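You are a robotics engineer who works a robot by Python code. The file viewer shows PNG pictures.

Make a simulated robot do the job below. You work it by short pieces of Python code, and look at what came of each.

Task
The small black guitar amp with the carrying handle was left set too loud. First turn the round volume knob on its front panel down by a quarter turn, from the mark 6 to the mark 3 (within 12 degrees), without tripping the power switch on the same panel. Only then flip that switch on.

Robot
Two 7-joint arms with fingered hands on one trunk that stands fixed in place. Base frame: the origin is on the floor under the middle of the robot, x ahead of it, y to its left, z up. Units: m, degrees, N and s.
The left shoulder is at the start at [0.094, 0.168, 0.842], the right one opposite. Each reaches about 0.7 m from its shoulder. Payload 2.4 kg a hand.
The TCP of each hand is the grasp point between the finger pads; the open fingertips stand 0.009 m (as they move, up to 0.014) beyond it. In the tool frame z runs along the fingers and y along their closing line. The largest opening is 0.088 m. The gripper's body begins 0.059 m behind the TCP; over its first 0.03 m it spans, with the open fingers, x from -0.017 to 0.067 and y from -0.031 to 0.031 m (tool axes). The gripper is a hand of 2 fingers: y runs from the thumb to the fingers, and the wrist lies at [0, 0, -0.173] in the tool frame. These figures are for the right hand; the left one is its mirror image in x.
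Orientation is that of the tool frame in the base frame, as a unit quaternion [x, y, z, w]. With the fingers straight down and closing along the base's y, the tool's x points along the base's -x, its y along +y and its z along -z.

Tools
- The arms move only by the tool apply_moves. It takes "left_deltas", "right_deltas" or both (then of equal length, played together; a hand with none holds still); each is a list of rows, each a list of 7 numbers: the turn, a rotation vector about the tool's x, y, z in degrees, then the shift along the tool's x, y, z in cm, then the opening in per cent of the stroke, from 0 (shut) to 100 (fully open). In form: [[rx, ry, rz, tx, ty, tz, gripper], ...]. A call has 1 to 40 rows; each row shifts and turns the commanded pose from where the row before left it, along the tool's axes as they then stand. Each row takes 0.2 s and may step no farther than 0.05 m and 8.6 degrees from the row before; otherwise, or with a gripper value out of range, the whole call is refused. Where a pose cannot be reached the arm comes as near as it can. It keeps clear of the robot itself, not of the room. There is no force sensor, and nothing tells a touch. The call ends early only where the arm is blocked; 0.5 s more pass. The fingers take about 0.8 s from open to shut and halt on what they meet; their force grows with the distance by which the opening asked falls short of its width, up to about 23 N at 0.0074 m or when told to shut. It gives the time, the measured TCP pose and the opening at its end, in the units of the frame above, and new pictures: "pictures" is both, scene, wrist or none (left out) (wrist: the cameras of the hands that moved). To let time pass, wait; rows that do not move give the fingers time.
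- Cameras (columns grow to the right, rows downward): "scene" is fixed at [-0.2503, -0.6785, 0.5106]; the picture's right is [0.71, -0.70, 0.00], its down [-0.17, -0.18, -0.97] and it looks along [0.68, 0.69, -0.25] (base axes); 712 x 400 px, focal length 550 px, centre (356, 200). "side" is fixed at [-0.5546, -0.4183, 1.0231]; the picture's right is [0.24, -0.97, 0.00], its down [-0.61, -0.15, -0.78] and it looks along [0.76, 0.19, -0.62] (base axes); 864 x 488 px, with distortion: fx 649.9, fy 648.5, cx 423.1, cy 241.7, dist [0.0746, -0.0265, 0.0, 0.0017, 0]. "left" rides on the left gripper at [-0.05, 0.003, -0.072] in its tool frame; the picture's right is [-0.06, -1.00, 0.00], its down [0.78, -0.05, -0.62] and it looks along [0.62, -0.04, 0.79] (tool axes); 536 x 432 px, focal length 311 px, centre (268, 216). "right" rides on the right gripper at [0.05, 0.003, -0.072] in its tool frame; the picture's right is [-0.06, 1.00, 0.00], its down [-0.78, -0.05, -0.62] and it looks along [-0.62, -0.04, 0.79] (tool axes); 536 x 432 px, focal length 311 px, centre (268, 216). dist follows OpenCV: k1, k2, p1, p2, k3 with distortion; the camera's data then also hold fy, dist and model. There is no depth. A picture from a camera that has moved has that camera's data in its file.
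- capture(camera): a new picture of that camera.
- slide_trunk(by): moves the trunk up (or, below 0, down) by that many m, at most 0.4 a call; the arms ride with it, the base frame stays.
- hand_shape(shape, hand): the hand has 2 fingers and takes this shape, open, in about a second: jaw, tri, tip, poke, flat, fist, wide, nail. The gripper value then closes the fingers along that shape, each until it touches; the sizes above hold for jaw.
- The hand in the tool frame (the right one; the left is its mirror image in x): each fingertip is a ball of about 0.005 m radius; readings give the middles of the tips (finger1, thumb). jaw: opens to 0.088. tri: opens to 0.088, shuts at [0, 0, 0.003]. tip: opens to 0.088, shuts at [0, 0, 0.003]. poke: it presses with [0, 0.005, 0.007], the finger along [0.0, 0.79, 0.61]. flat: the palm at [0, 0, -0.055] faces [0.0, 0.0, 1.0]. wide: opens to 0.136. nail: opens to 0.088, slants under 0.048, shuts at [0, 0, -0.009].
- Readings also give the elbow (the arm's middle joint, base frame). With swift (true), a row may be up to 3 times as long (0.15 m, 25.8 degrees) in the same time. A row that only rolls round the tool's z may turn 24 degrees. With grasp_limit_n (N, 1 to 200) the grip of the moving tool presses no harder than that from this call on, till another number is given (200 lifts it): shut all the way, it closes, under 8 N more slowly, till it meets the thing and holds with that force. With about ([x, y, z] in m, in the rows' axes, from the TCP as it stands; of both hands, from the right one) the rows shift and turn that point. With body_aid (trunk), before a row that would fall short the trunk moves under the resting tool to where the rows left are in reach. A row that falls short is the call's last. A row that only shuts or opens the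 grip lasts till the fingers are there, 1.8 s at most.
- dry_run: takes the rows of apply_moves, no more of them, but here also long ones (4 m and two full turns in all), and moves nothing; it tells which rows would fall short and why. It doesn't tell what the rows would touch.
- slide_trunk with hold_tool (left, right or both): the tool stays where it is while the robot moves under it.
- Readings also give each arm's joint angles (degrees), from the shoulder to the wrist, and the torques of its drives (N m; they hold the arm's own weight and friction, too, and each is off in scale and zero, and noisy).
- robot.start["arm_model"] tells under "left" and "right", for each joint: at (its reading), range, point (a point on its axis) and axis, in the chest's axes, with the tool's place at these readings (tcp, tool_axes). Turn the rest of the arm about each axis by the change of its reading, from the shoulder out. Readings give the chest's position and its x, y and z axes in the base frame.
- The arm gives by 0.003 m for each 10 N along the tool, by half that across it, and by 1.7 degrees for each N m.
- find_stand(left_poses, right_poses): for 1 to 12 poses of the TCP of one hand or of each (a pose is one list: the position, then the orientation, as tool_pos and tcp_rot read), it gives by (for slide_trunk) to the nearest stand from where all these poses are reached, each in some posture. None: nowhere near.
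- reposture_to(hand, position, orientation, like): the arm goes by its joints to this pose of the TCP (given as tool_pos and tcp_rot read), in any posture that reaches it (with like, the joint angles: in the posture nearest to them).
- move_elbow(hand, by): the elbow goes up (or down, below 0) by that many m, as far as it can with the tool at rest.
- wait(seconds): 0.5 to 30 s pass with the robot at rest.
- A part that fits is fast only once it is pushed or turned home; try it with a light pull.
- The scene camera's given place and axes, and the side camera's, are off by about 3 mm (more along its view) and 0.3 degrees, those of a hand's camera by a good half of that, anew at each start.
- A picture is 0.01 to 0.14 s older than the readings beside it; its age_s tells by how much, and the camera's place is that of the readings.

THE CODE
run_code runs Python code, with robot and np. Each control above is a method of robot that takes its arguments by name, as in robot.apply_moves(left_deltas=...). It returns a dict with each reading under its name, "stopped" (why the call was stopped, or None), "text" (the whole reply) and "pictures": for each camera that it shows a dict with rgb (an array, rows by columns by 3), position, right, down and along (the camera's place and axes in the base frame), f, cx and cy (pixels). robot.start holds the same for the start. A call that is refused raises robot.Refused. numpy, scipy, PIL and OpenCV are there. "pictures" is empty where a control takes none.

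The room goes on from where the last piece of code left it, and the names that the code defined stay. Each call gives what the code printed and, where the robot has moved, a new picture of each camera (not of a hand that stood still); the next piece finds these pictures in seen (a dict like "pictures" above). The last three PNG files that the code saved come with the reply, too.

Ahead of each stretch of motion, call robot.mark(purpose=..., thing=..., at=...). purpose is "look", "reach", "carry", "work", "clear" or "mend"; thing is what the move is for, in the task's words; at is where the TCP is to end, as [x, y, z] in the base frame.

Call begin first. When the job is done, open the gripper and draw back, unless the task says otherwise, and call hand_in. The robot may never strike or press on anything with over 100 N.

Request:
begin()

```text
The code runs in /workdir/runs/start0.
time_s: 0.0
left_tool_pos: [0.2986, -0.0459, 0.3465]
left_tcp_rot: [0.0, 1.0, 0.001, -0.001]
left_width: 0.088
left_shape: jaw
left_fingertips: [[0.0003, 0.0482, 0.0035], [0.0001, -0.05, 0.0035]]
left_joint angles: [17.4, -6.5, -40.6, 79.8, -5.0, -83.9, 131.3]
left_joint torques: [2.81, -2.99, -0.52, 2.39, -0.1, 0.0, -0.01]
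left_elbow: [0.1136, 0.116, 0.5763]
right_tool_pos: [0.1942, -0.2995, 0.3704]
right_tcp_rot: [0.0, 1.0, 0.001, -0.001]
right_width: 0.0881
right_shape: jaw
right_fingertips: [[0.0, 0.0491, 0.004], [0.0001, -0.0489, 0.0031]]
right_joint angles: [-19.1, 58.6, -18.6, 111.1, 34.4, -54.6, -55.5]
right_joint torques: [-0.14, 4.98, 1.65, 1.11, 0.03, -0.02, -0.04]
right_elbow: [0.0268, -0.3941, 0.7071]
trunk travel left (down, up): [-0.076, 0.774]
chest position: [0.0767, -0.001, 0.8478]
chest axes: [[0.9533, 0.0001, -0.3019], [0.0004, 1.0, 0.0017], [0.3019, -0.0017, 0.9533]]
at 0 s; pictures: scene, right, left, side
```

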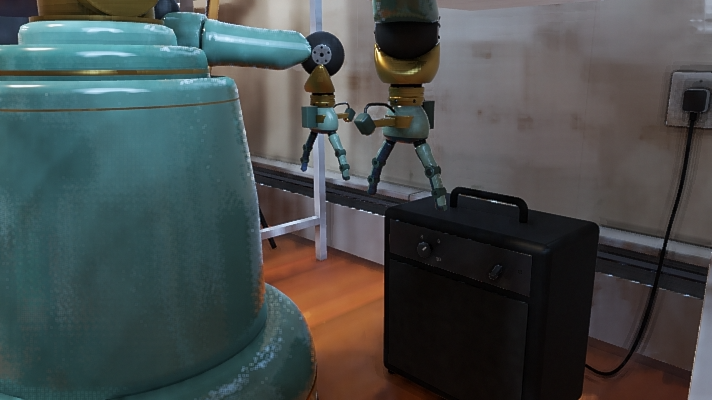

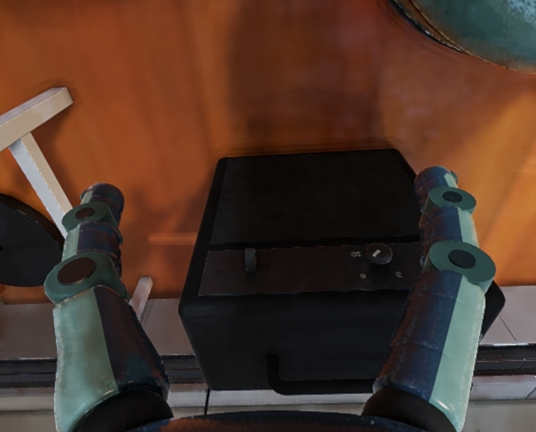

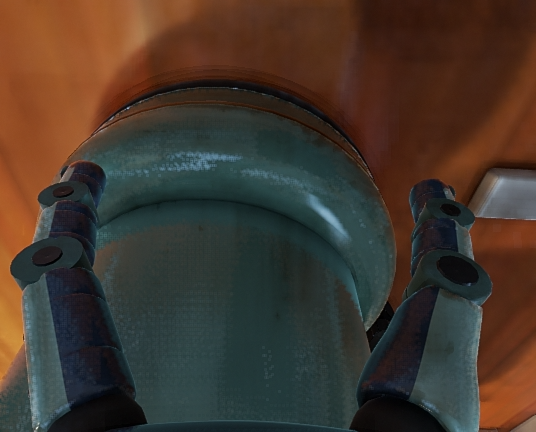

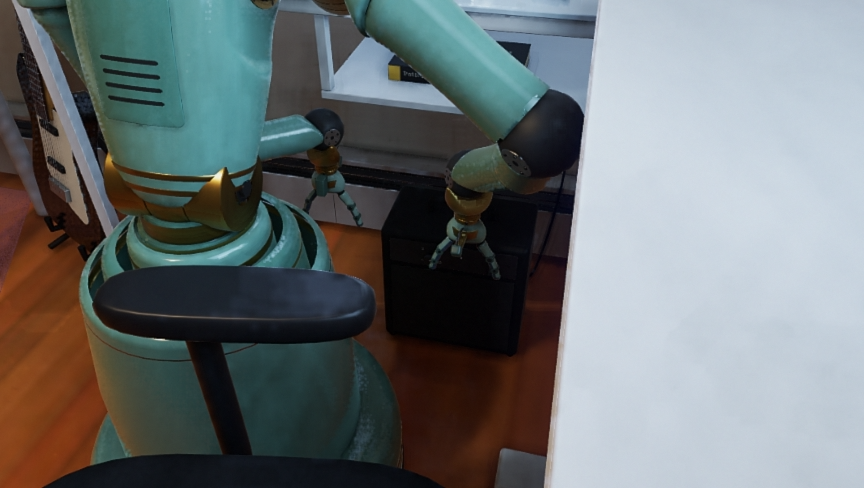

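```python
from PIL import Image
import cv2, json
S=robot.start
print(S.keys())
P=S['pictures']
for k,p in P.items():
    print(k,{a:(b if a!='rgb' else b.shape) for a,b in p.items()})
def crop(p,x0,y0,x1,y1,s,name,g=0.55):
    im=p['rgb'][y0:y1,x0:x1]
    im=(255*(im/255.)**g).astype(np.uint8)
    im=cv2.resize(im,None,fx=s,fy=s,interpolation=cv2.INTER_CUBIC)
    Image.fromarray(im).save(name)
crop(P['scene'],380,180,560,320,6,'a.png')
crop(P['right'],180,210,440,320,5,'b.png')
crop(P['side'],370,170,550,370,5,'c.png')
print(S['arm_model'])
```

```text
dict_keys(['stopped', 'text', 'time_s', 'left_tool_pos', 'left_tcp_rot', 'left_width', 'left_shape', 'left_fingertips', 'left_joint angles', 'left_joint torques', 'left_elbow', 'right_tool_pos', 'right_tcp_rot', 'right_width', 'right_shape', 'right_fingertips', 'right_joint angles', 'right_joint torques', 'right_elbow', 'trunk travel left (down, up)', 'chest position', 'chest axes', 'pictures', 'arm_model'])
scene {'position': array([-0.2503, -0.6785,  0.5106]), 'right': array([ 0.7143, -0.6999,  0.    ]), 'down': array([-0.1747, -0.1783, -0.9683]), 'along': array([ 0.6777,  0.6917, -0.2496]), 'f': 549.5, 'cx': 356.0, 'cy': 200.0, 'age_s': 0.038, 'rgb': (400, 712, 3)}
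right {'position': array([ 0.1447, -0.2981,  0.4422]), 'right': array([0.0624, 0.998 , 0.0013]), 'down': array([ 0.7854, -0.0499,  0.6169]), 'along': array([ 0.6158, -0.0376, -0.7871]), 'f': 310.9, 'cx': 268.0, 'cy': 216.0, 'age_s': 0.023, 'rgb': (432, 536, 3)}
left {'position': array([ 0.3499, -0.0418,  0.4181]), 'right': array([ 0.062 , -0.998 , -0.0014]), 'down': array([-0.7835, -0.0495,  0.6195]), 'along': array([-0.6183, -0.0374, -0.7851]), 'f': 310.9, 'cx': 268.0, 'cy': 216.0, 'age_s': 0.04, 'rgb': (432, 536, 3)}
side {'position': array([-0.5546, -0.4183,  1.0231]), 'right': array([ 0.2387, -0.9711,  0.    ]), 'down': array([-0.6066, -0.1491, -0.7809]), 'along': array([ 0.7583,  0.1864, -0.6247]), 'f': 649.9, 'cx': 423.1, 'cy': 241.7, 'fy': 648.5, 'dist': array([ 0.0746, -0.0265,  0.    ,  0.0017,  0.    ]), 'model': 'radial', 'age_s': 0.024, 'rgb': (488, 864, 3)}
{'left': {'at': [17.39, -6.51, -40.65, 79.76, -5.01, -83.93, 131.33], 'range': [[-66.0, 170.0], [-23.0, 147.0], [-147.0, 147.0], [2.0, 144.0], [-164.0, 164.0], [-115.0, 115.0], [-172.0, 172.0]], 'point': [[0.0178, 0.1051, -0.0002], [0.0179, 0.1692, -0.0004], [0.0422, 0.1599, -0.0772], [0.1181, 0.1204, -0.2482], [0.1821, 0.0679, -0.2652], [0.3082, -0.0436, -0.2436], [0.3248, -0.0438, -0.296]], 'axis': [[-0.0005, -1.0, 0.0016], [0.9535, 0.0, 0.3013], [-0.2993, 0.115, 0.9472], [-0.6474, -0.7537, -0.1131], [-0.7429, 0.6572, -0.1269], [-0.6301, -0.7506, -0.1987], [-0.3031, 0.0022, 0.9529]], 'slides': [False, False, False, False, False, False, False], 'tcp': [0.3606, -0.044, -0.4086], 'tool_axes': [[-0.9529, 0.0005, -0.3031], [0.0011, 1.0, -0.002], [0.3031, -0.0022, -0.9529]]}, 'right': {'at': [-19.06, 58.59, -18.56, 111.08, 34.36, -54.56, -55.51], 'range': [[-66.0, 170.0], [-23.0, 147.0], [-147.0, 147.0], [2.0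, 144.0], [-164.0, 164.0], [-115.0, 115.0], [-172.0, 172.0]], 'point': [[0.0177, -0.1023, 0.0001], [0.0177, -0.1664, 0.0002], [0.004, -0.2357, -0.0397], [-0.0059, -0.3928, -0.1483], [0.0629, -0.3763, -0.1944], [0.2013, -0.2981, -0.2538], [0.218, -0.2982, -0.3062]], 'axis': [[-0.0005, -1.0, 0.0016], [-0.946, 0.001, 0.3242], [-0.1694, -0.8541, -0.4917], [0.5631, -0.4933, 0.663], [0.8156, 0.4607, -0.35], [0.5398, -0.8237, 0.1737], [0.3032, -0.0022, -0.9529]], 'slides': [False, False, False, False, False, False, False], 'tcp': [0.2538, -0.2985, -0.4188], 'tool_axes': [[-0.9529, -0.001, -0.3032], [-0.0002, 1.0, -0.0024], [0.3032, -0.0022, -0.9529]]}}
at 0 s; pictures: a.png, b.png, c.png
```

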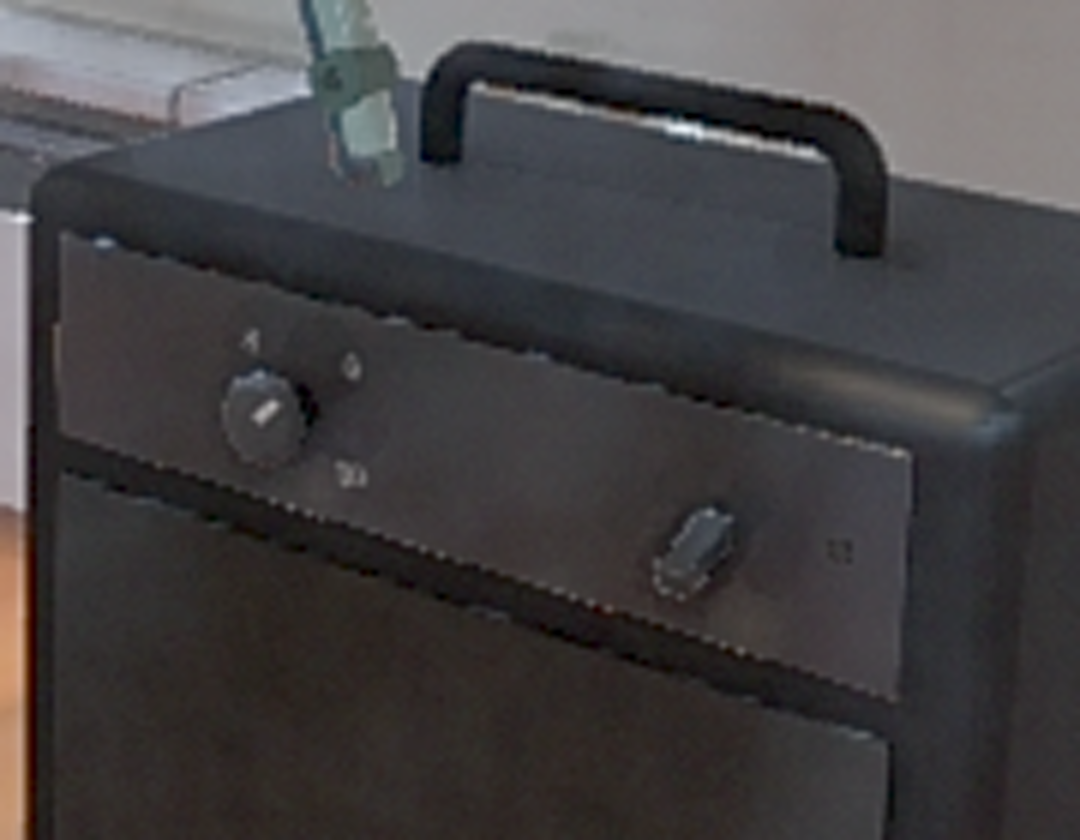

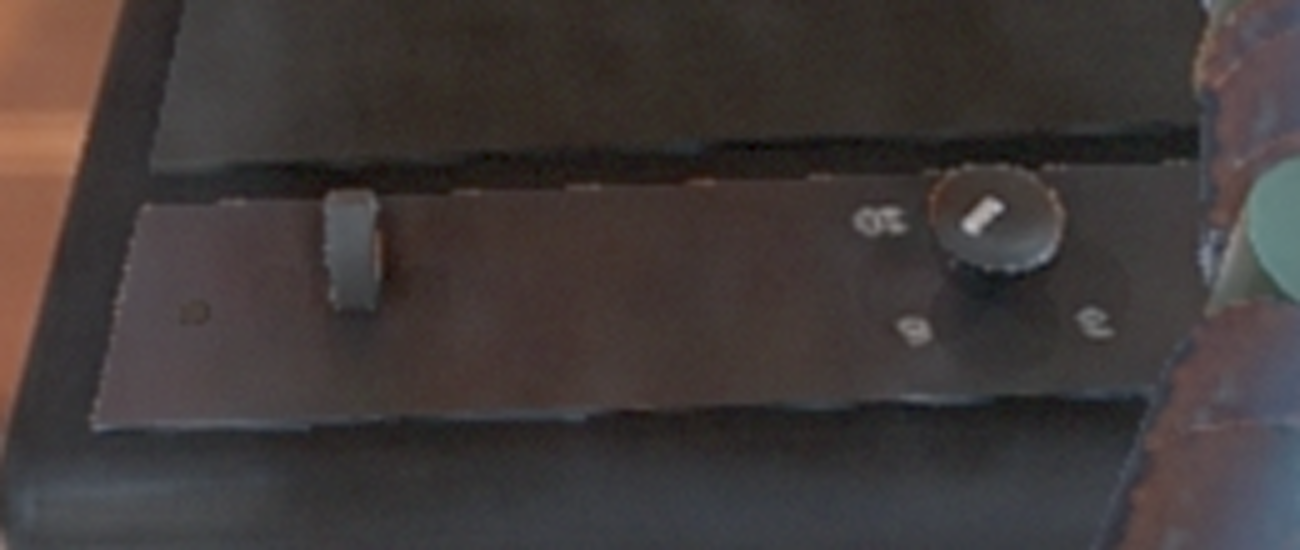

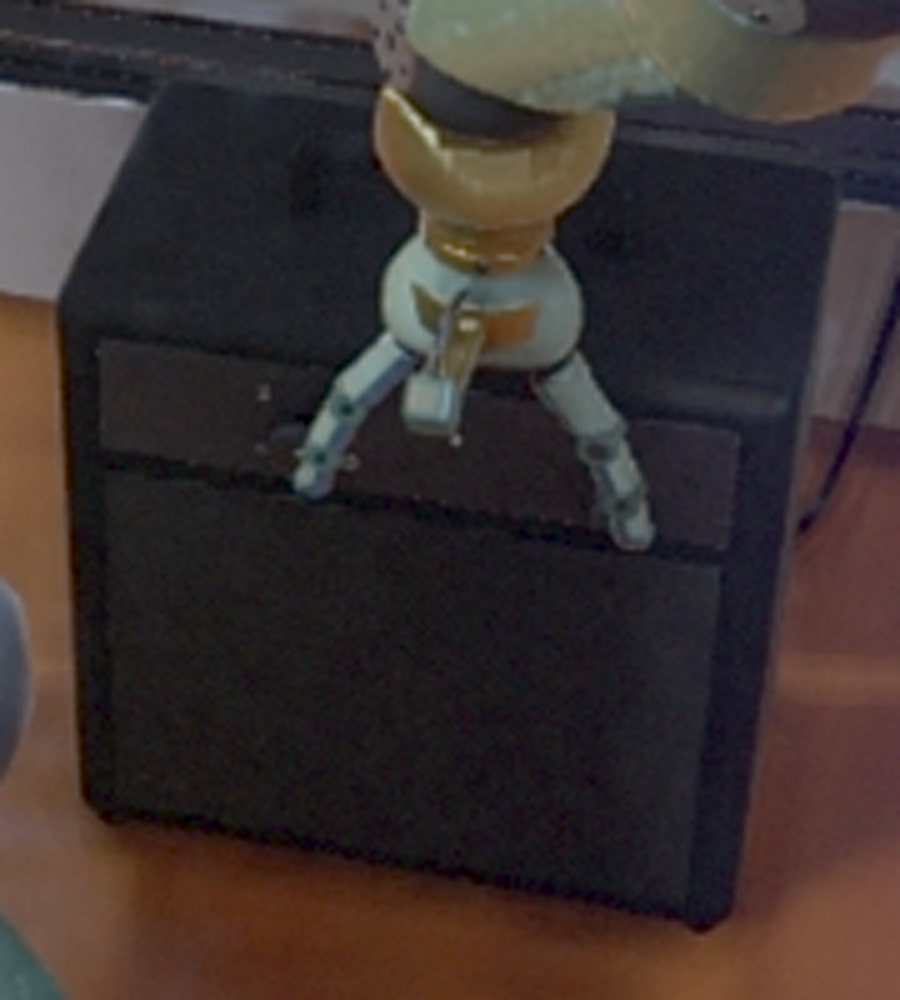

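```python
def ray(p,u,v):
    if 'dist' in p:
        K=np.array([[p['f'],0,p['cx']],[0,p['fy'],p['cy']],[0,0,1]])
        x,y=cv2.undistortPoints(np.array([[[u,v]]],float),K,np.array(p['dist']))[0,0]
    else:
        x,y=(u-p['cx'])/p['f'],(v-p['cy'])/p['f']
    d=p['along']+x*p['right']+y*p['down']
    return np.array(p['position']),d/np.linalg.norm(d)
def tri(*rs):
    A=np.zeros((3,3));b=np.zeros(3)
    for o,d in rs:
        M=np.eye(3)-np.outer(d,d);A+=M;b+=M@o
    X=np.linalg.solve(A,b)
    return X,[float(np.linalg.norm(np.cross(X-o,d))) for o,d in rs]
def proj(p,X):
    d=np.array(X)-p['position']
    z=d@p['along']
    return np.array([p['cx']+p['f']*(d@p['right'])/z,p['cy']+p['f']*(d@p['down'])/z])
pts={'knob':((262,417),(996,215)),'TR':((910,452),(95,430)),'BR':((898,700),(143,207)),'6':((350,366),(914,331)),'3':((251,341),(1094,323)),'10':((350,473),(880,221)),'led':((840,550),(195,313)),'swtip':((673,580),(350,198)),'ptr':((266,411),(983,216))}
W={}
for k,(a,b) in pts.items():
    X,e=tri(ray(P['scene'],380+a[0]/6,180+a[1]/6),ray(P['right'],180+b[0]/5,210+b[1]/5))
    W[k]=X;print(k,X.round(4),np.round(e,4))
for k,(a,b) in {'TL':((62,232),(100,340)),'BL':((60,432),(102,451)),'TR':((910,452),(741,430)),'BR':((898,700),(728,548)),'3':((251,341),(264,393))}.items():
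    X,e=tri(ray(P['scene'],380+a[0]/6,180+a[1]/6),ray(P['side'],370+b[0]/5,170+b[1]/5))
    print(k,X.round(4),np.round(e,4))
crop(P['scene'],405,225,455,275,18,'a.png',0.6)
crop(P['scene'],475,250,525,295,18,'b.png',0.6)
crop(P['right'],335,230,415,290,14,'c.png',0.6)
```

```text
knob [ 0.3476 -0.21    0.243 ] [0.0013 0.0013]
TR [ 0.3591 -0.3704  0.2734] [0.001 0.001]
BR [ 0.3617 -0.3711  0.2168] [0.0007 0.0007]
6 [ 0.3607 -0.2262  0.2572] [0.0017 0.0017]
3 [ 0.3639 -0.1933  0.2547] [0.0015 0.0015]
10 [ 0.362  -0.226   0.2292] [0.0012 0.0012]
led [ 0.3595 -0.3563  0.2475] [0.0009 0.0009]
swtip [ 0.3431 -0.3265  0.2363] [0.0007 0.0007]
ptr [ 0.3444 -0.2137  0.2463] [0.0013 0.0013]
TL [ 0.3591 -0.1308  0.2689] [0.0016 0.0016]
BL [ 0.3606 -0.1295  0.2132] [0.002 0.002]
TR [ 0.3576 -0.3702  0.2727] [0.0005 0.0005]
BR [ 0.358  -0.3711  0.2165] [0.0015 0.0015]
3 [ 0.3599 -0.1936  0.2543] [0.0011 0.0011]
at 0 s; pictures: a.png, b.png, c.png
```

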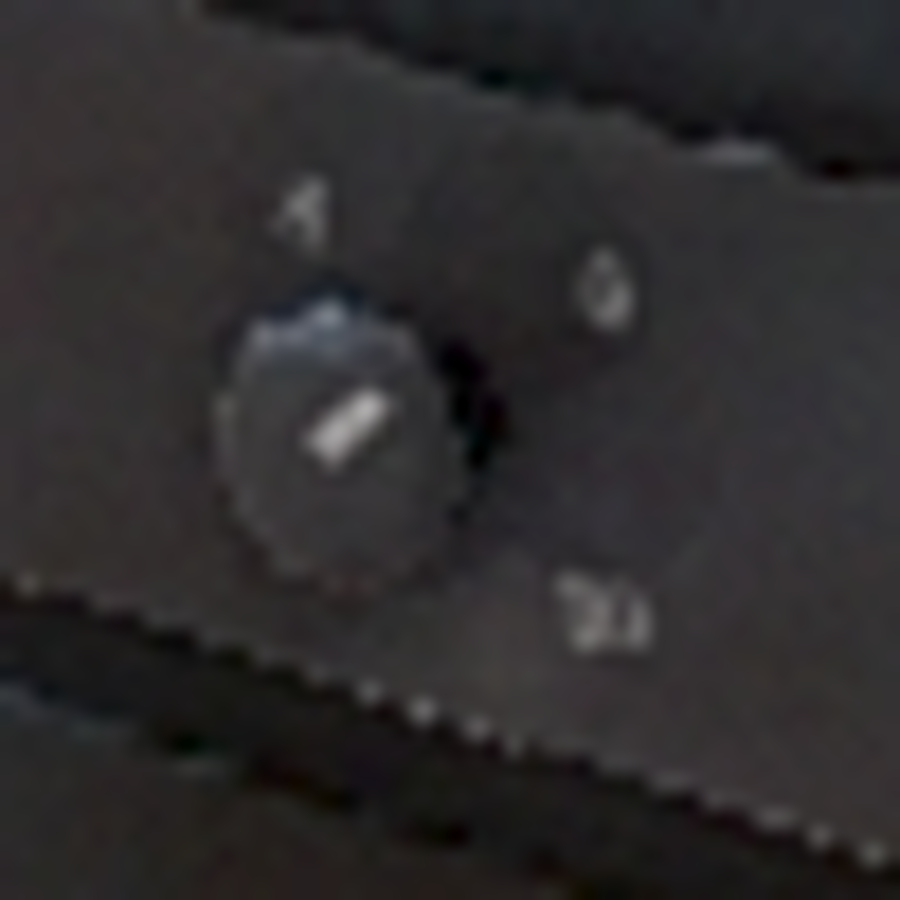

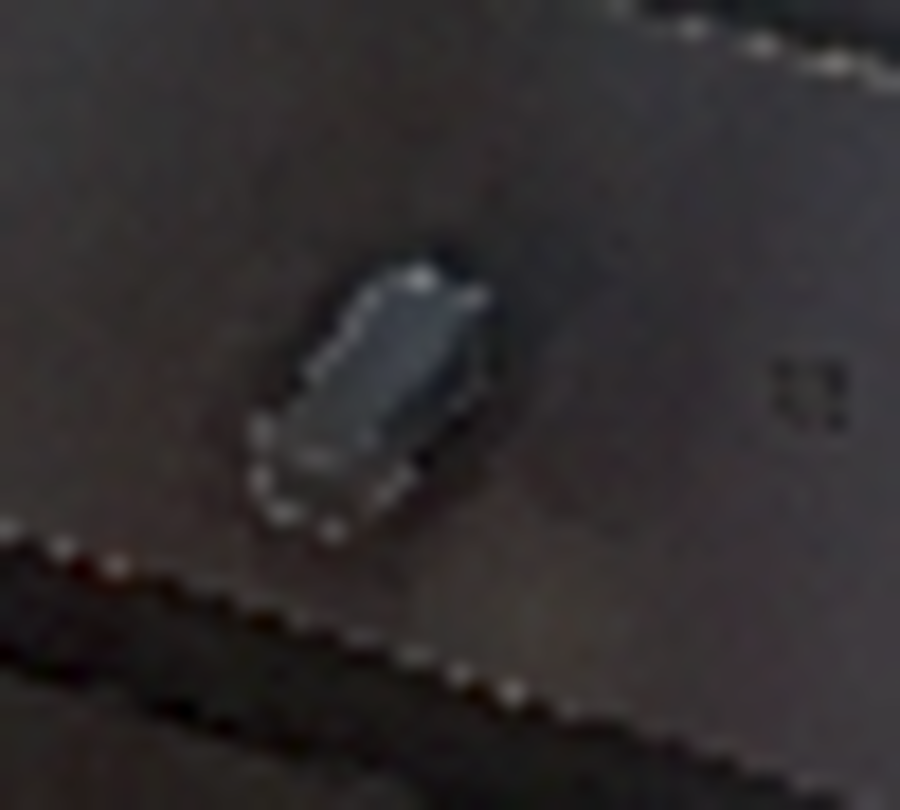

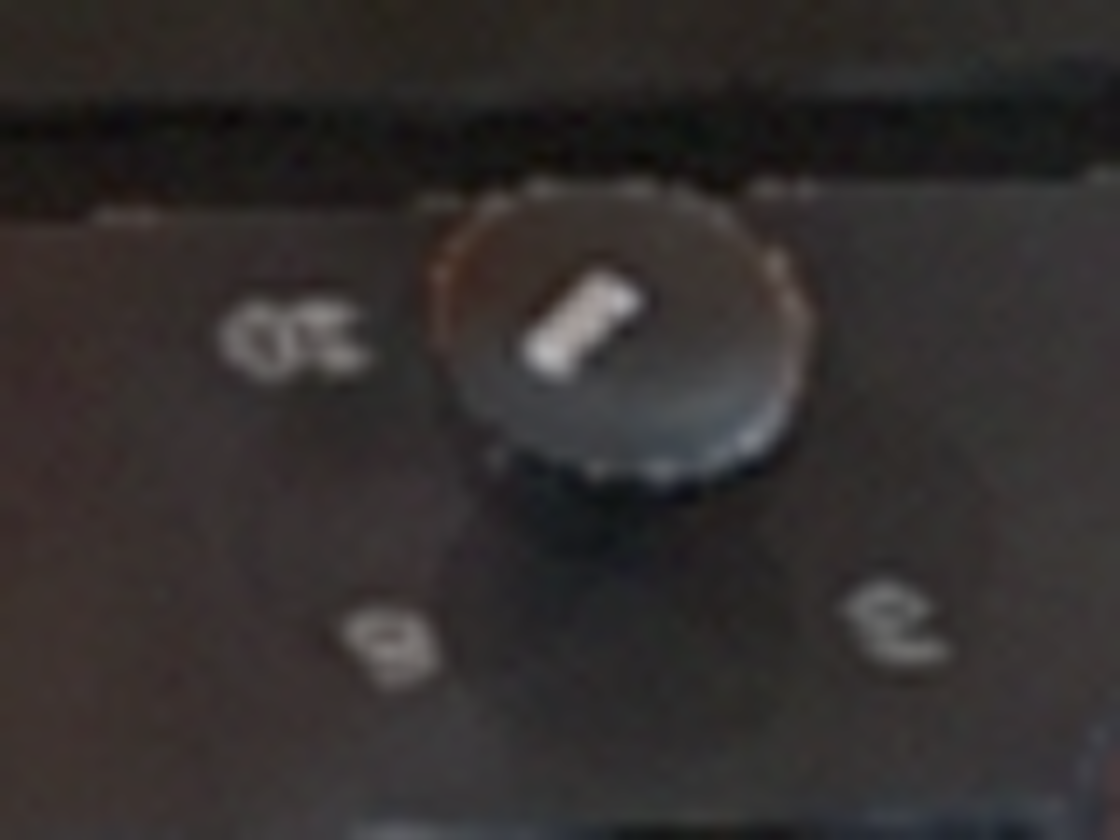

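```python
def rect(p,x,y0,y1,z0,z1,res=0.0001,g=0.6):
    ys=np.arange(y0,y1,-res);zs=np.arange(z0,z1,-res)
    Y,Z=np.meshgrid(ys,zs)
    D=np.stack([np.full_like(Y,x),Y,Z],-1)-p['position']
    z=D@p['along']
    u=p['cx']+p['f']*(D@p['right'])/z-0.5;v=p['cy']+p['f']*(D@p['down'])/z-0.5
    im=cv2.remap(p['rgb'],u.astype(np.float32),v.astype(np.float32),cv2.INTER_CUBIC)
    return (255*(im/255.)**g).astype(np.uint8)
a=rect(P['right'],0.361,-0.17,-0.25,0.28,0.205);b=rect(P['scene'],0.361,-0.17,-0.25,0.28,0.205)
Image.fromarray(np.hstack([a,b])).save('a.png')
a=rect(P['right'],0.345,-0.17,-0.25,0.28,0.205);b=rect(P['scene'],0.345,-0.17,-0.25,0.28,0.205)
Image.fromarray(np.hstack([a,b])).save('b.png')
crop(P['right'],225,235,275,285,16,'c.png',0.6)
```

```text
at 0 s; pictures: a.png, b.png, c.png
```

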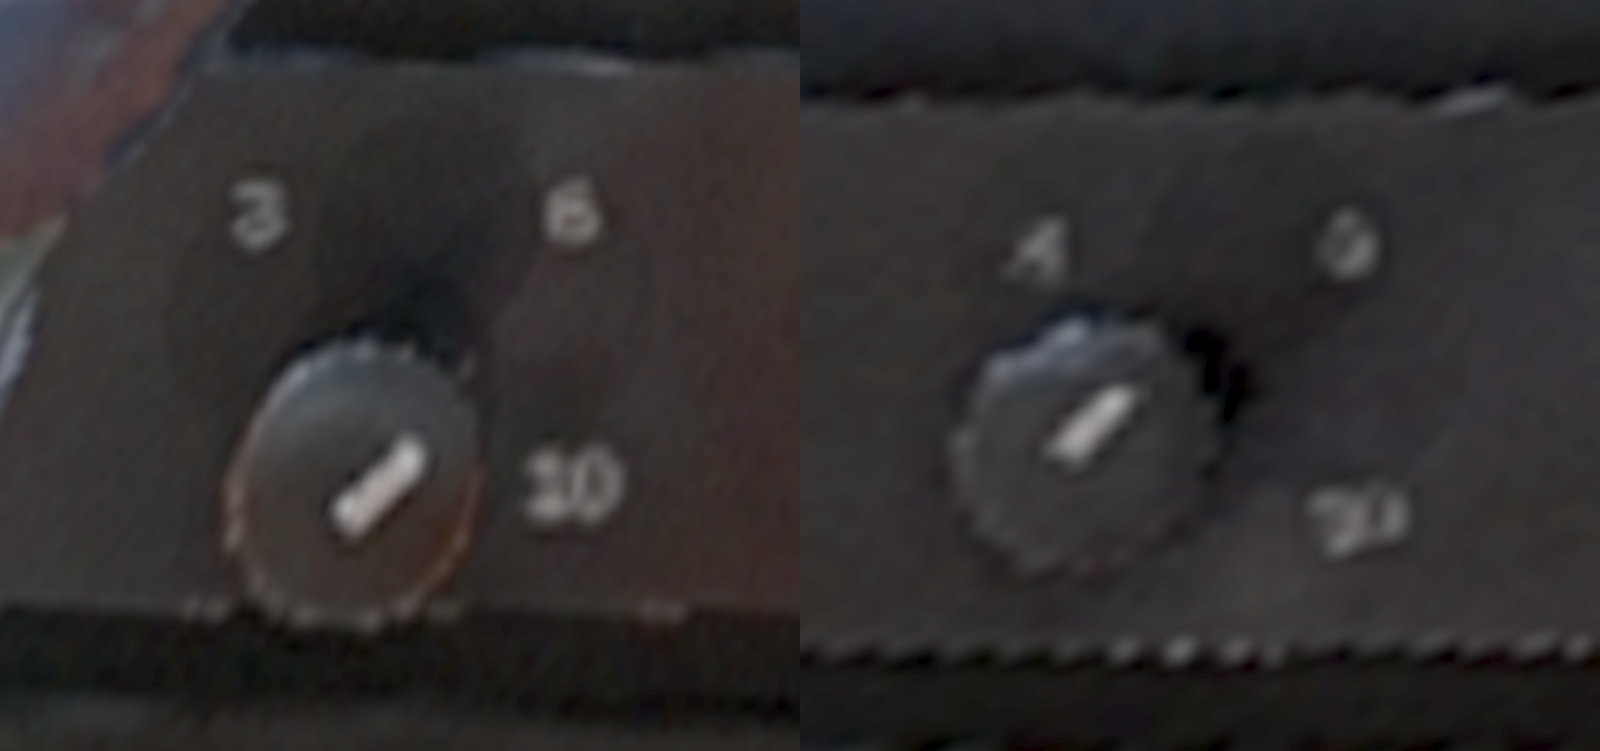

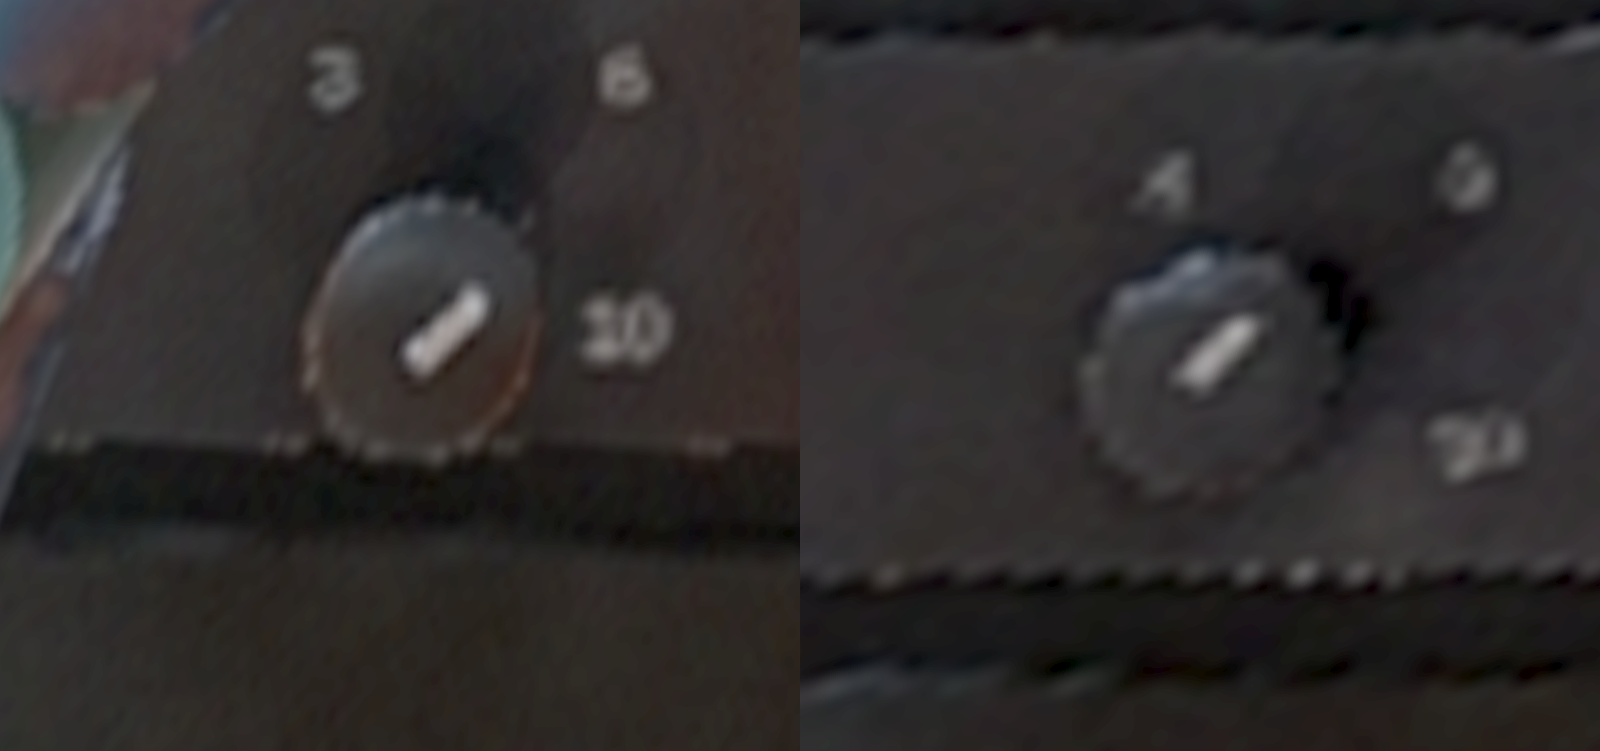

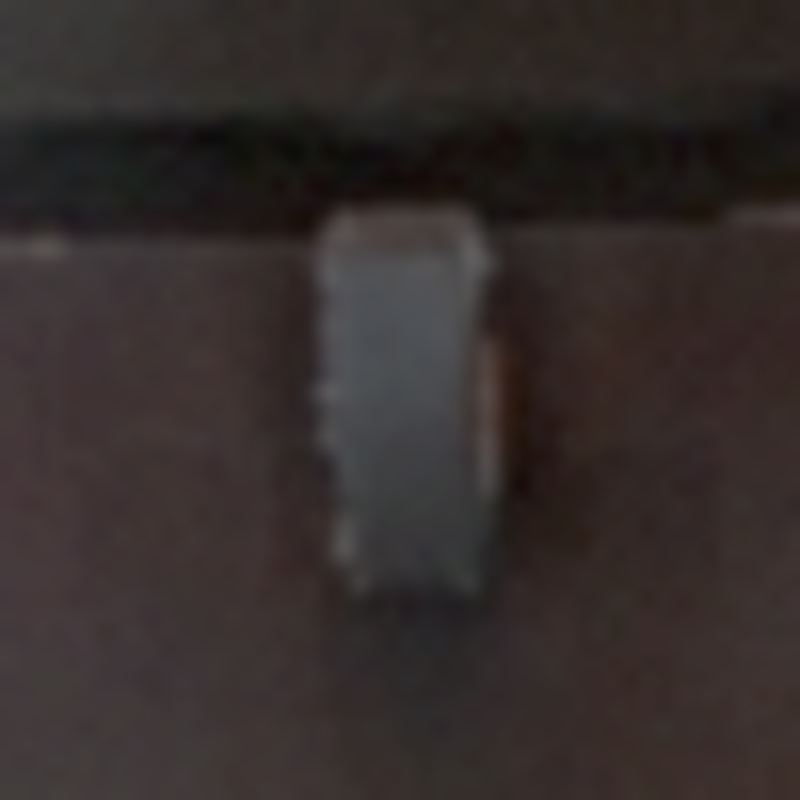

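```python
from scipy.spatial.transform import Rotation as Rot
def Rtool(pitch=0,roll=0,yaw=0,spin=0):
    # pitch: fingers tilted down from +x; roll about tool z; spin: about base +x
    R0=np.array([[0,0,1],[0,1,0],[-1,0,0]],float) # cols: x->-z, y->y, z->+x
    return Rot.from_euler('x',spin,degrees=True)*Rot.from_euler('z',yaw,degrees=True)*Rot.from_euler('y',pitch,degrees=True)*Rot.from_matrix(R0)*Rot.from_euler('z',roll,degrees=True)
K=np.array([0.348,-0.211,0.243])
def pose(p,R): return list(map(float,p))+list(map(float,R.as_quat()))
for pitch in (0,10,20,30):
  for r0 in (45,90,0):
    ps=[pose(K-[0.04,0,0],Rtool(pitch,0,0,0) if False else Rot.from_euler('x',45,degrees=True)*Rtool(pitch,r0-45))]+[pose(K,Rot.from_euler('x',s,degrees=True)*Rtool(pitch,r0-45)) for s in (45,0,-45)]
    r=robot.find_stand(right_poses=ps)
    print(pitch,r0,r['text'])
```

```text
0 45 by: None
0 90 by: None
0 0 by: None
10 45 by: None
10 90 by: None
10 0 by: None
20 45 by: None
20 90 by: None
20 0 by: None
30 45 by: None
30 90 by: None
30 0 by: None
at 0 s; pictures: scene, side
```

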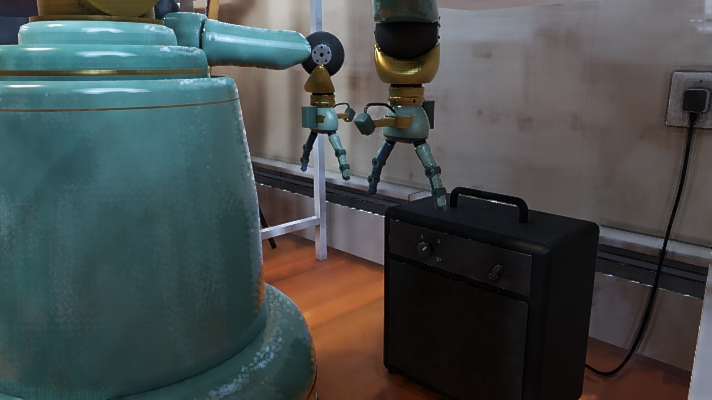

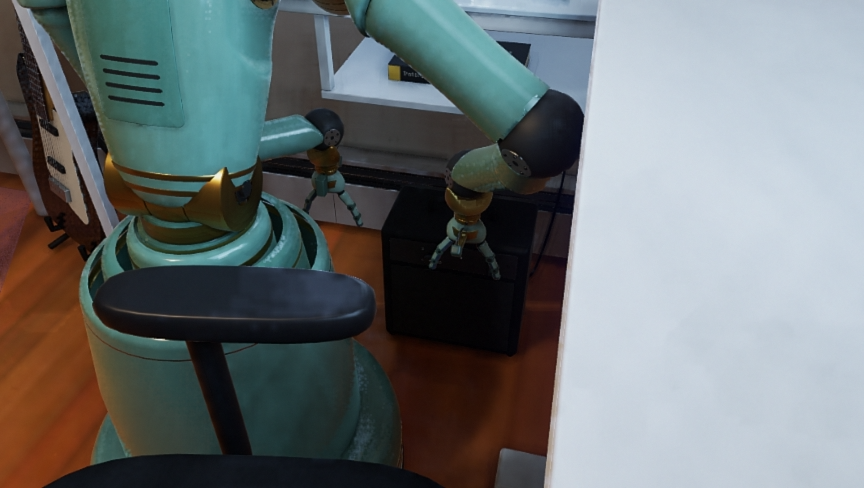

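```python
for pitch in (0,10,20,30,40,50,60):
  out=[]
  for roll in (0,90,180,-90):
    r=robot.find_stand(right_poses=[pose(K,Rtool(pitch,roll))])
    out.append((roll,r['text']))
  print(pitch,out)
cur_p=np.array(S['right_tool_pos']);cur_R=Rot.from_quat(S['right_tcp_rot'])
def row(p0,R0,p1,R1,g):
    return list(map(float,(R0.inv()*R1).as_rotvec(degrees=True)))+list(map(float,100*R0.inv().apply(np.array(p1)-p0)))+[float(g)]
for pitch in (0,20,40):
    r=robot.dry_run(right_deltas=[row(cur_p,cur_R,K,Rtool(pitch,0),50)])
    print(pitch,r['text'])
```

```text
0 [(0, 'by: None'), (90, 'by: None'), (180, 'by: None'), (-90, 'by: None')]
10 [(0, 'by: None'), (90, 'by: None'), (180, 'by: None'), (-90, 'by: None')]
20 [(0, 'by: None'), (90, 'by: None'), (180, 'by: None'), (-90, 'by: None')]
30 [(0, 'by: None'), (90, 'by: None'), (180, 'by: None'), (-90, 'by: None')]
40 [(0, 'by: None'), (90, 'by: None'), (180, 'by: None'), (-90, 'by: None')]
50 [(0, 'by: 0.0'), (90, 'by: 0.0'), (180, 'by: 0.0'), (-90, 'by: 0.0')]
60 [(0, 'by: 0.0'), (90, 'by: 0.0'), (180, 'by: 0.0'), (-90, 'by: 0.0')]
0 right hand would fall short: row 1 (row 1: the arm is stretched; short by 0.046 m and 19.0 degrees; no clear posture reaches the last pose from here; with body_aid the robot looks for a place from which the rows are in reach)
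right fingertips at the last pose, as now bent (base frame): [[0.351, -0.162, 0.243], [0.351, -0.26, 0.243]]
20 right hand would fall short: row 1 (row 1: the arm is stretched; short by 0.018 m and 6.0 degrees; the last pose is in reach with the trunk moved by -0.05 m; with body_aid the robot looks for a place from which the rows are in reach)
right fingertips at the last pose, as now bent (base frame): [[0.351, -0.162, 0.242], [0.35, -0.26, 0.242]]
40 every row is in reach
right fingertips at the last pose, as now bent (base frame): [[0.351, -0.162, 0.241], [0.35, -0.26, 0.242]]
at 0 s; pictures: scene, side
```

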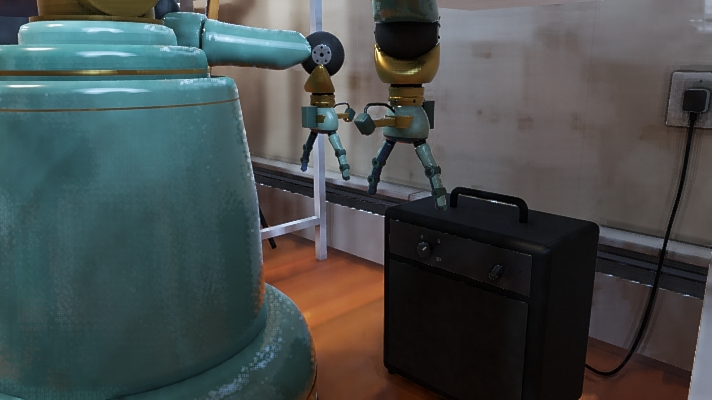

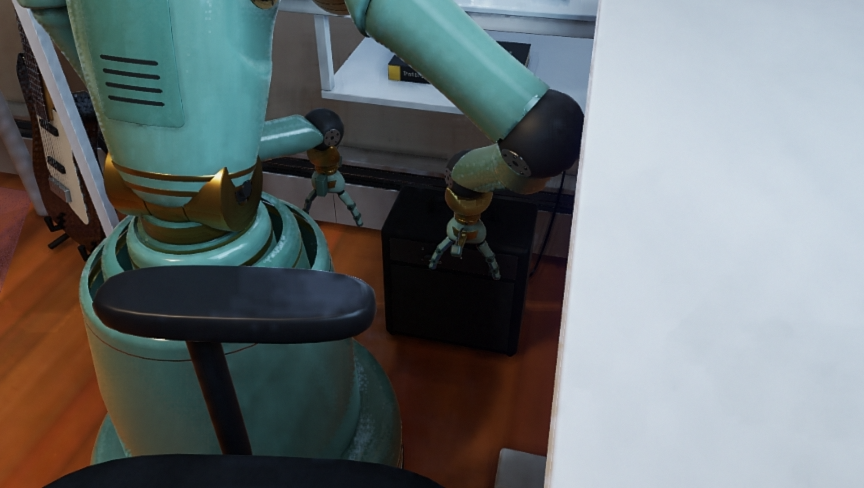

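```python
def onz(p,u,v,z):
    o,d=ray(p,u,v);return o+d*(z-o[2])/d[2]
def onx(p,u,v,x):
    o,d=ray(p,u,v);return o+d*(x-o[0])/d[0]
for z in (0.7,0.75,0.8):
    print('desk edge',z,[onz(P['side'],u,v,z).round(3) for u,v in ((597,10),(570,270),(547,485))])
print('post foot',onz(P['scene'],321,260,0))
print('wall foot',onz(P['scene'],350,252,0),onz(P['scene'],640,360,0))
for x in (0.4,0.45,0.5,0.55):
    print('shelf front',x,onx(P['side'],322,95,x).round(3),onx(P['side'],455,110,x).round(3),onx(P['side'],590,30,x).round(3))
crop(P['side'],230,0,620,250,3,'a.png',0.7)
crop(P['scene'],200,0,520,280,3,'b.png',0.7)
```

```text
desk edge 0.7 [array([ 0.402, -0.434,  0.7  ]), array([-0.169, -0.437,  0.7  ]), array([-0.35 , -0.436,  0.7  ])]
desk edge 0.75 [array([ 0.254, -0.432,  0.75 ]), array([-0.229, -0.434,  0.75 ]), array([-0.382, -0.434,  0.75 ])]
desk edge 0.8 [array([ 0.106, -0.429,  0.8  ]), array([-0.288, -0.431,  0.8  ]), array([-0.413, -0.431,  0.8  ])]
post foot [0.63075142 0.35154219 0.        ]
wall foot [0.72736401 0.34270912 0.        ] [ 0.70646202 -0.41140369  0.        ]
shelf front 0.4 [ 0.4   -0.006  0.524] [ 0.4   -0.237  0.524] [ 0.4   -0.429  0.672]
shelf front 0.45 [0.45  0.015 0.497] [ 0.45  -0.228  0.498] [ 0.45  -0.43   0.654]
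shelf front 0.5 [0.5   0.037 0.471] [ 0.5   -0.218  0.472] [ 0.5   -0.43   0.635]
shelf front 0.55 [0.55  0.059 0.445] [ 0.55  -0.209  0.446] [ 0.55  -0.431  0.617]
at 0 s; pictures: a.png, b.png
```

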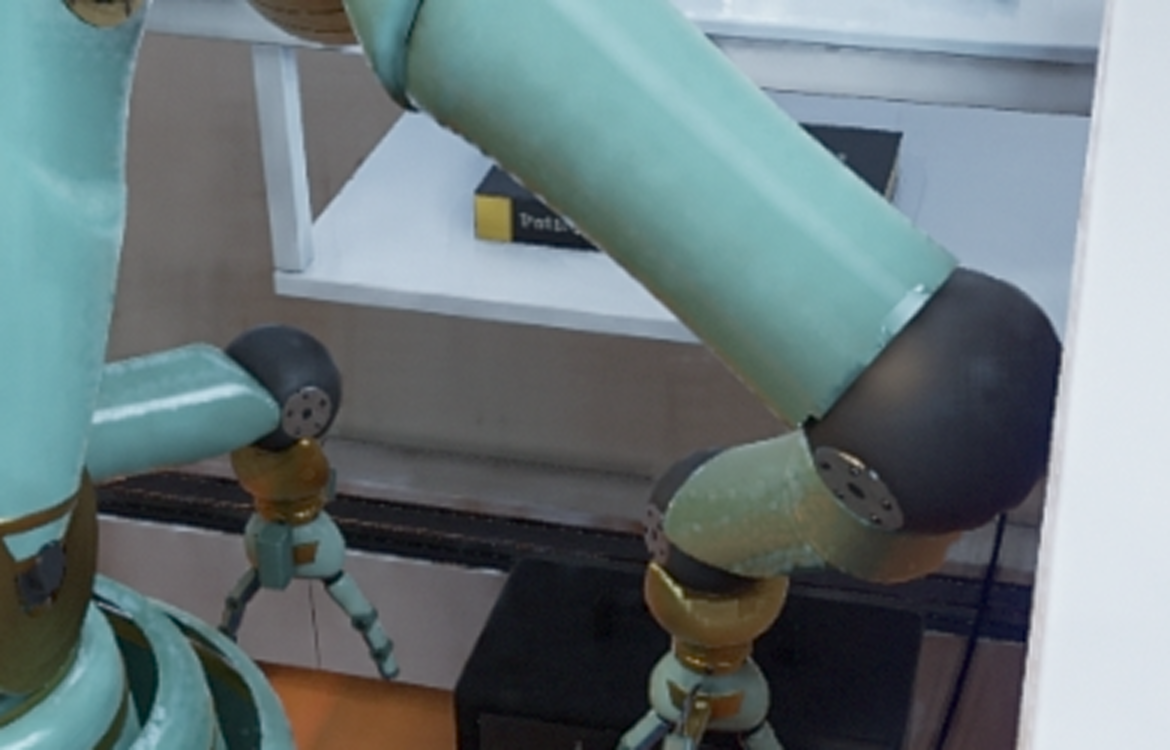

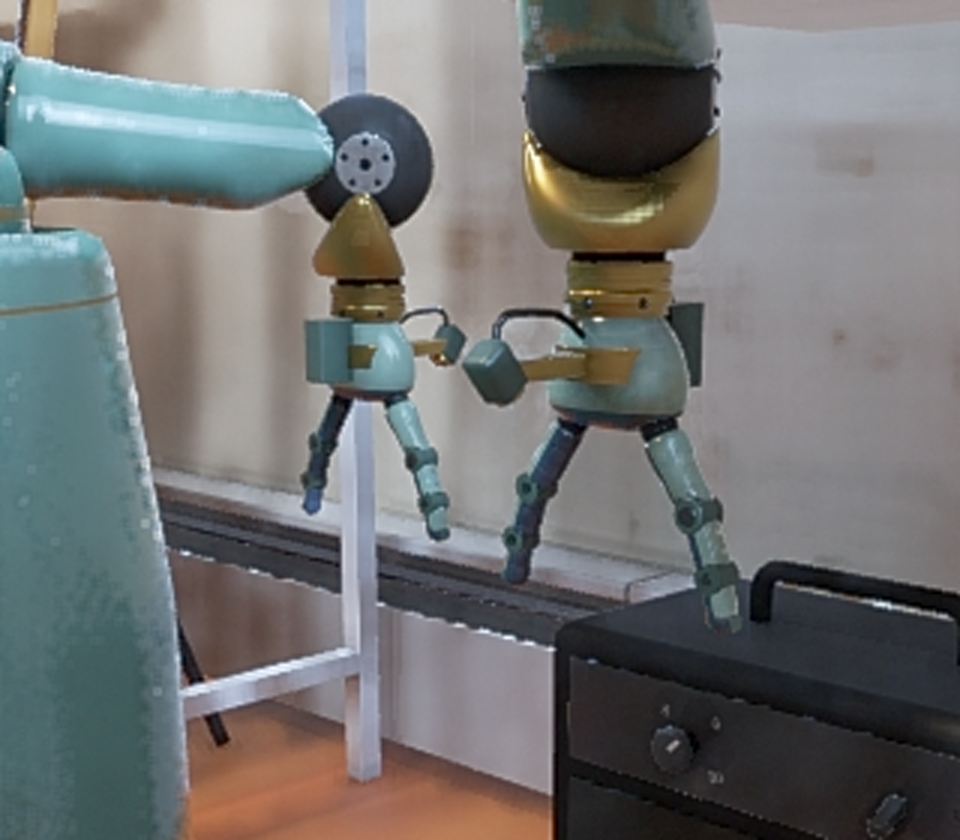

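```python
crop(P['side'],0,0,300,300,4,'a.png',0.7)
crop(P['scene'],300,0,712,130,4,'b.png',0.8)
crop(P['side'],250,0,450,130,7,'c.png',0.8)
```

```text
at 0 s; pictures: a.png, b.png, c.png
```

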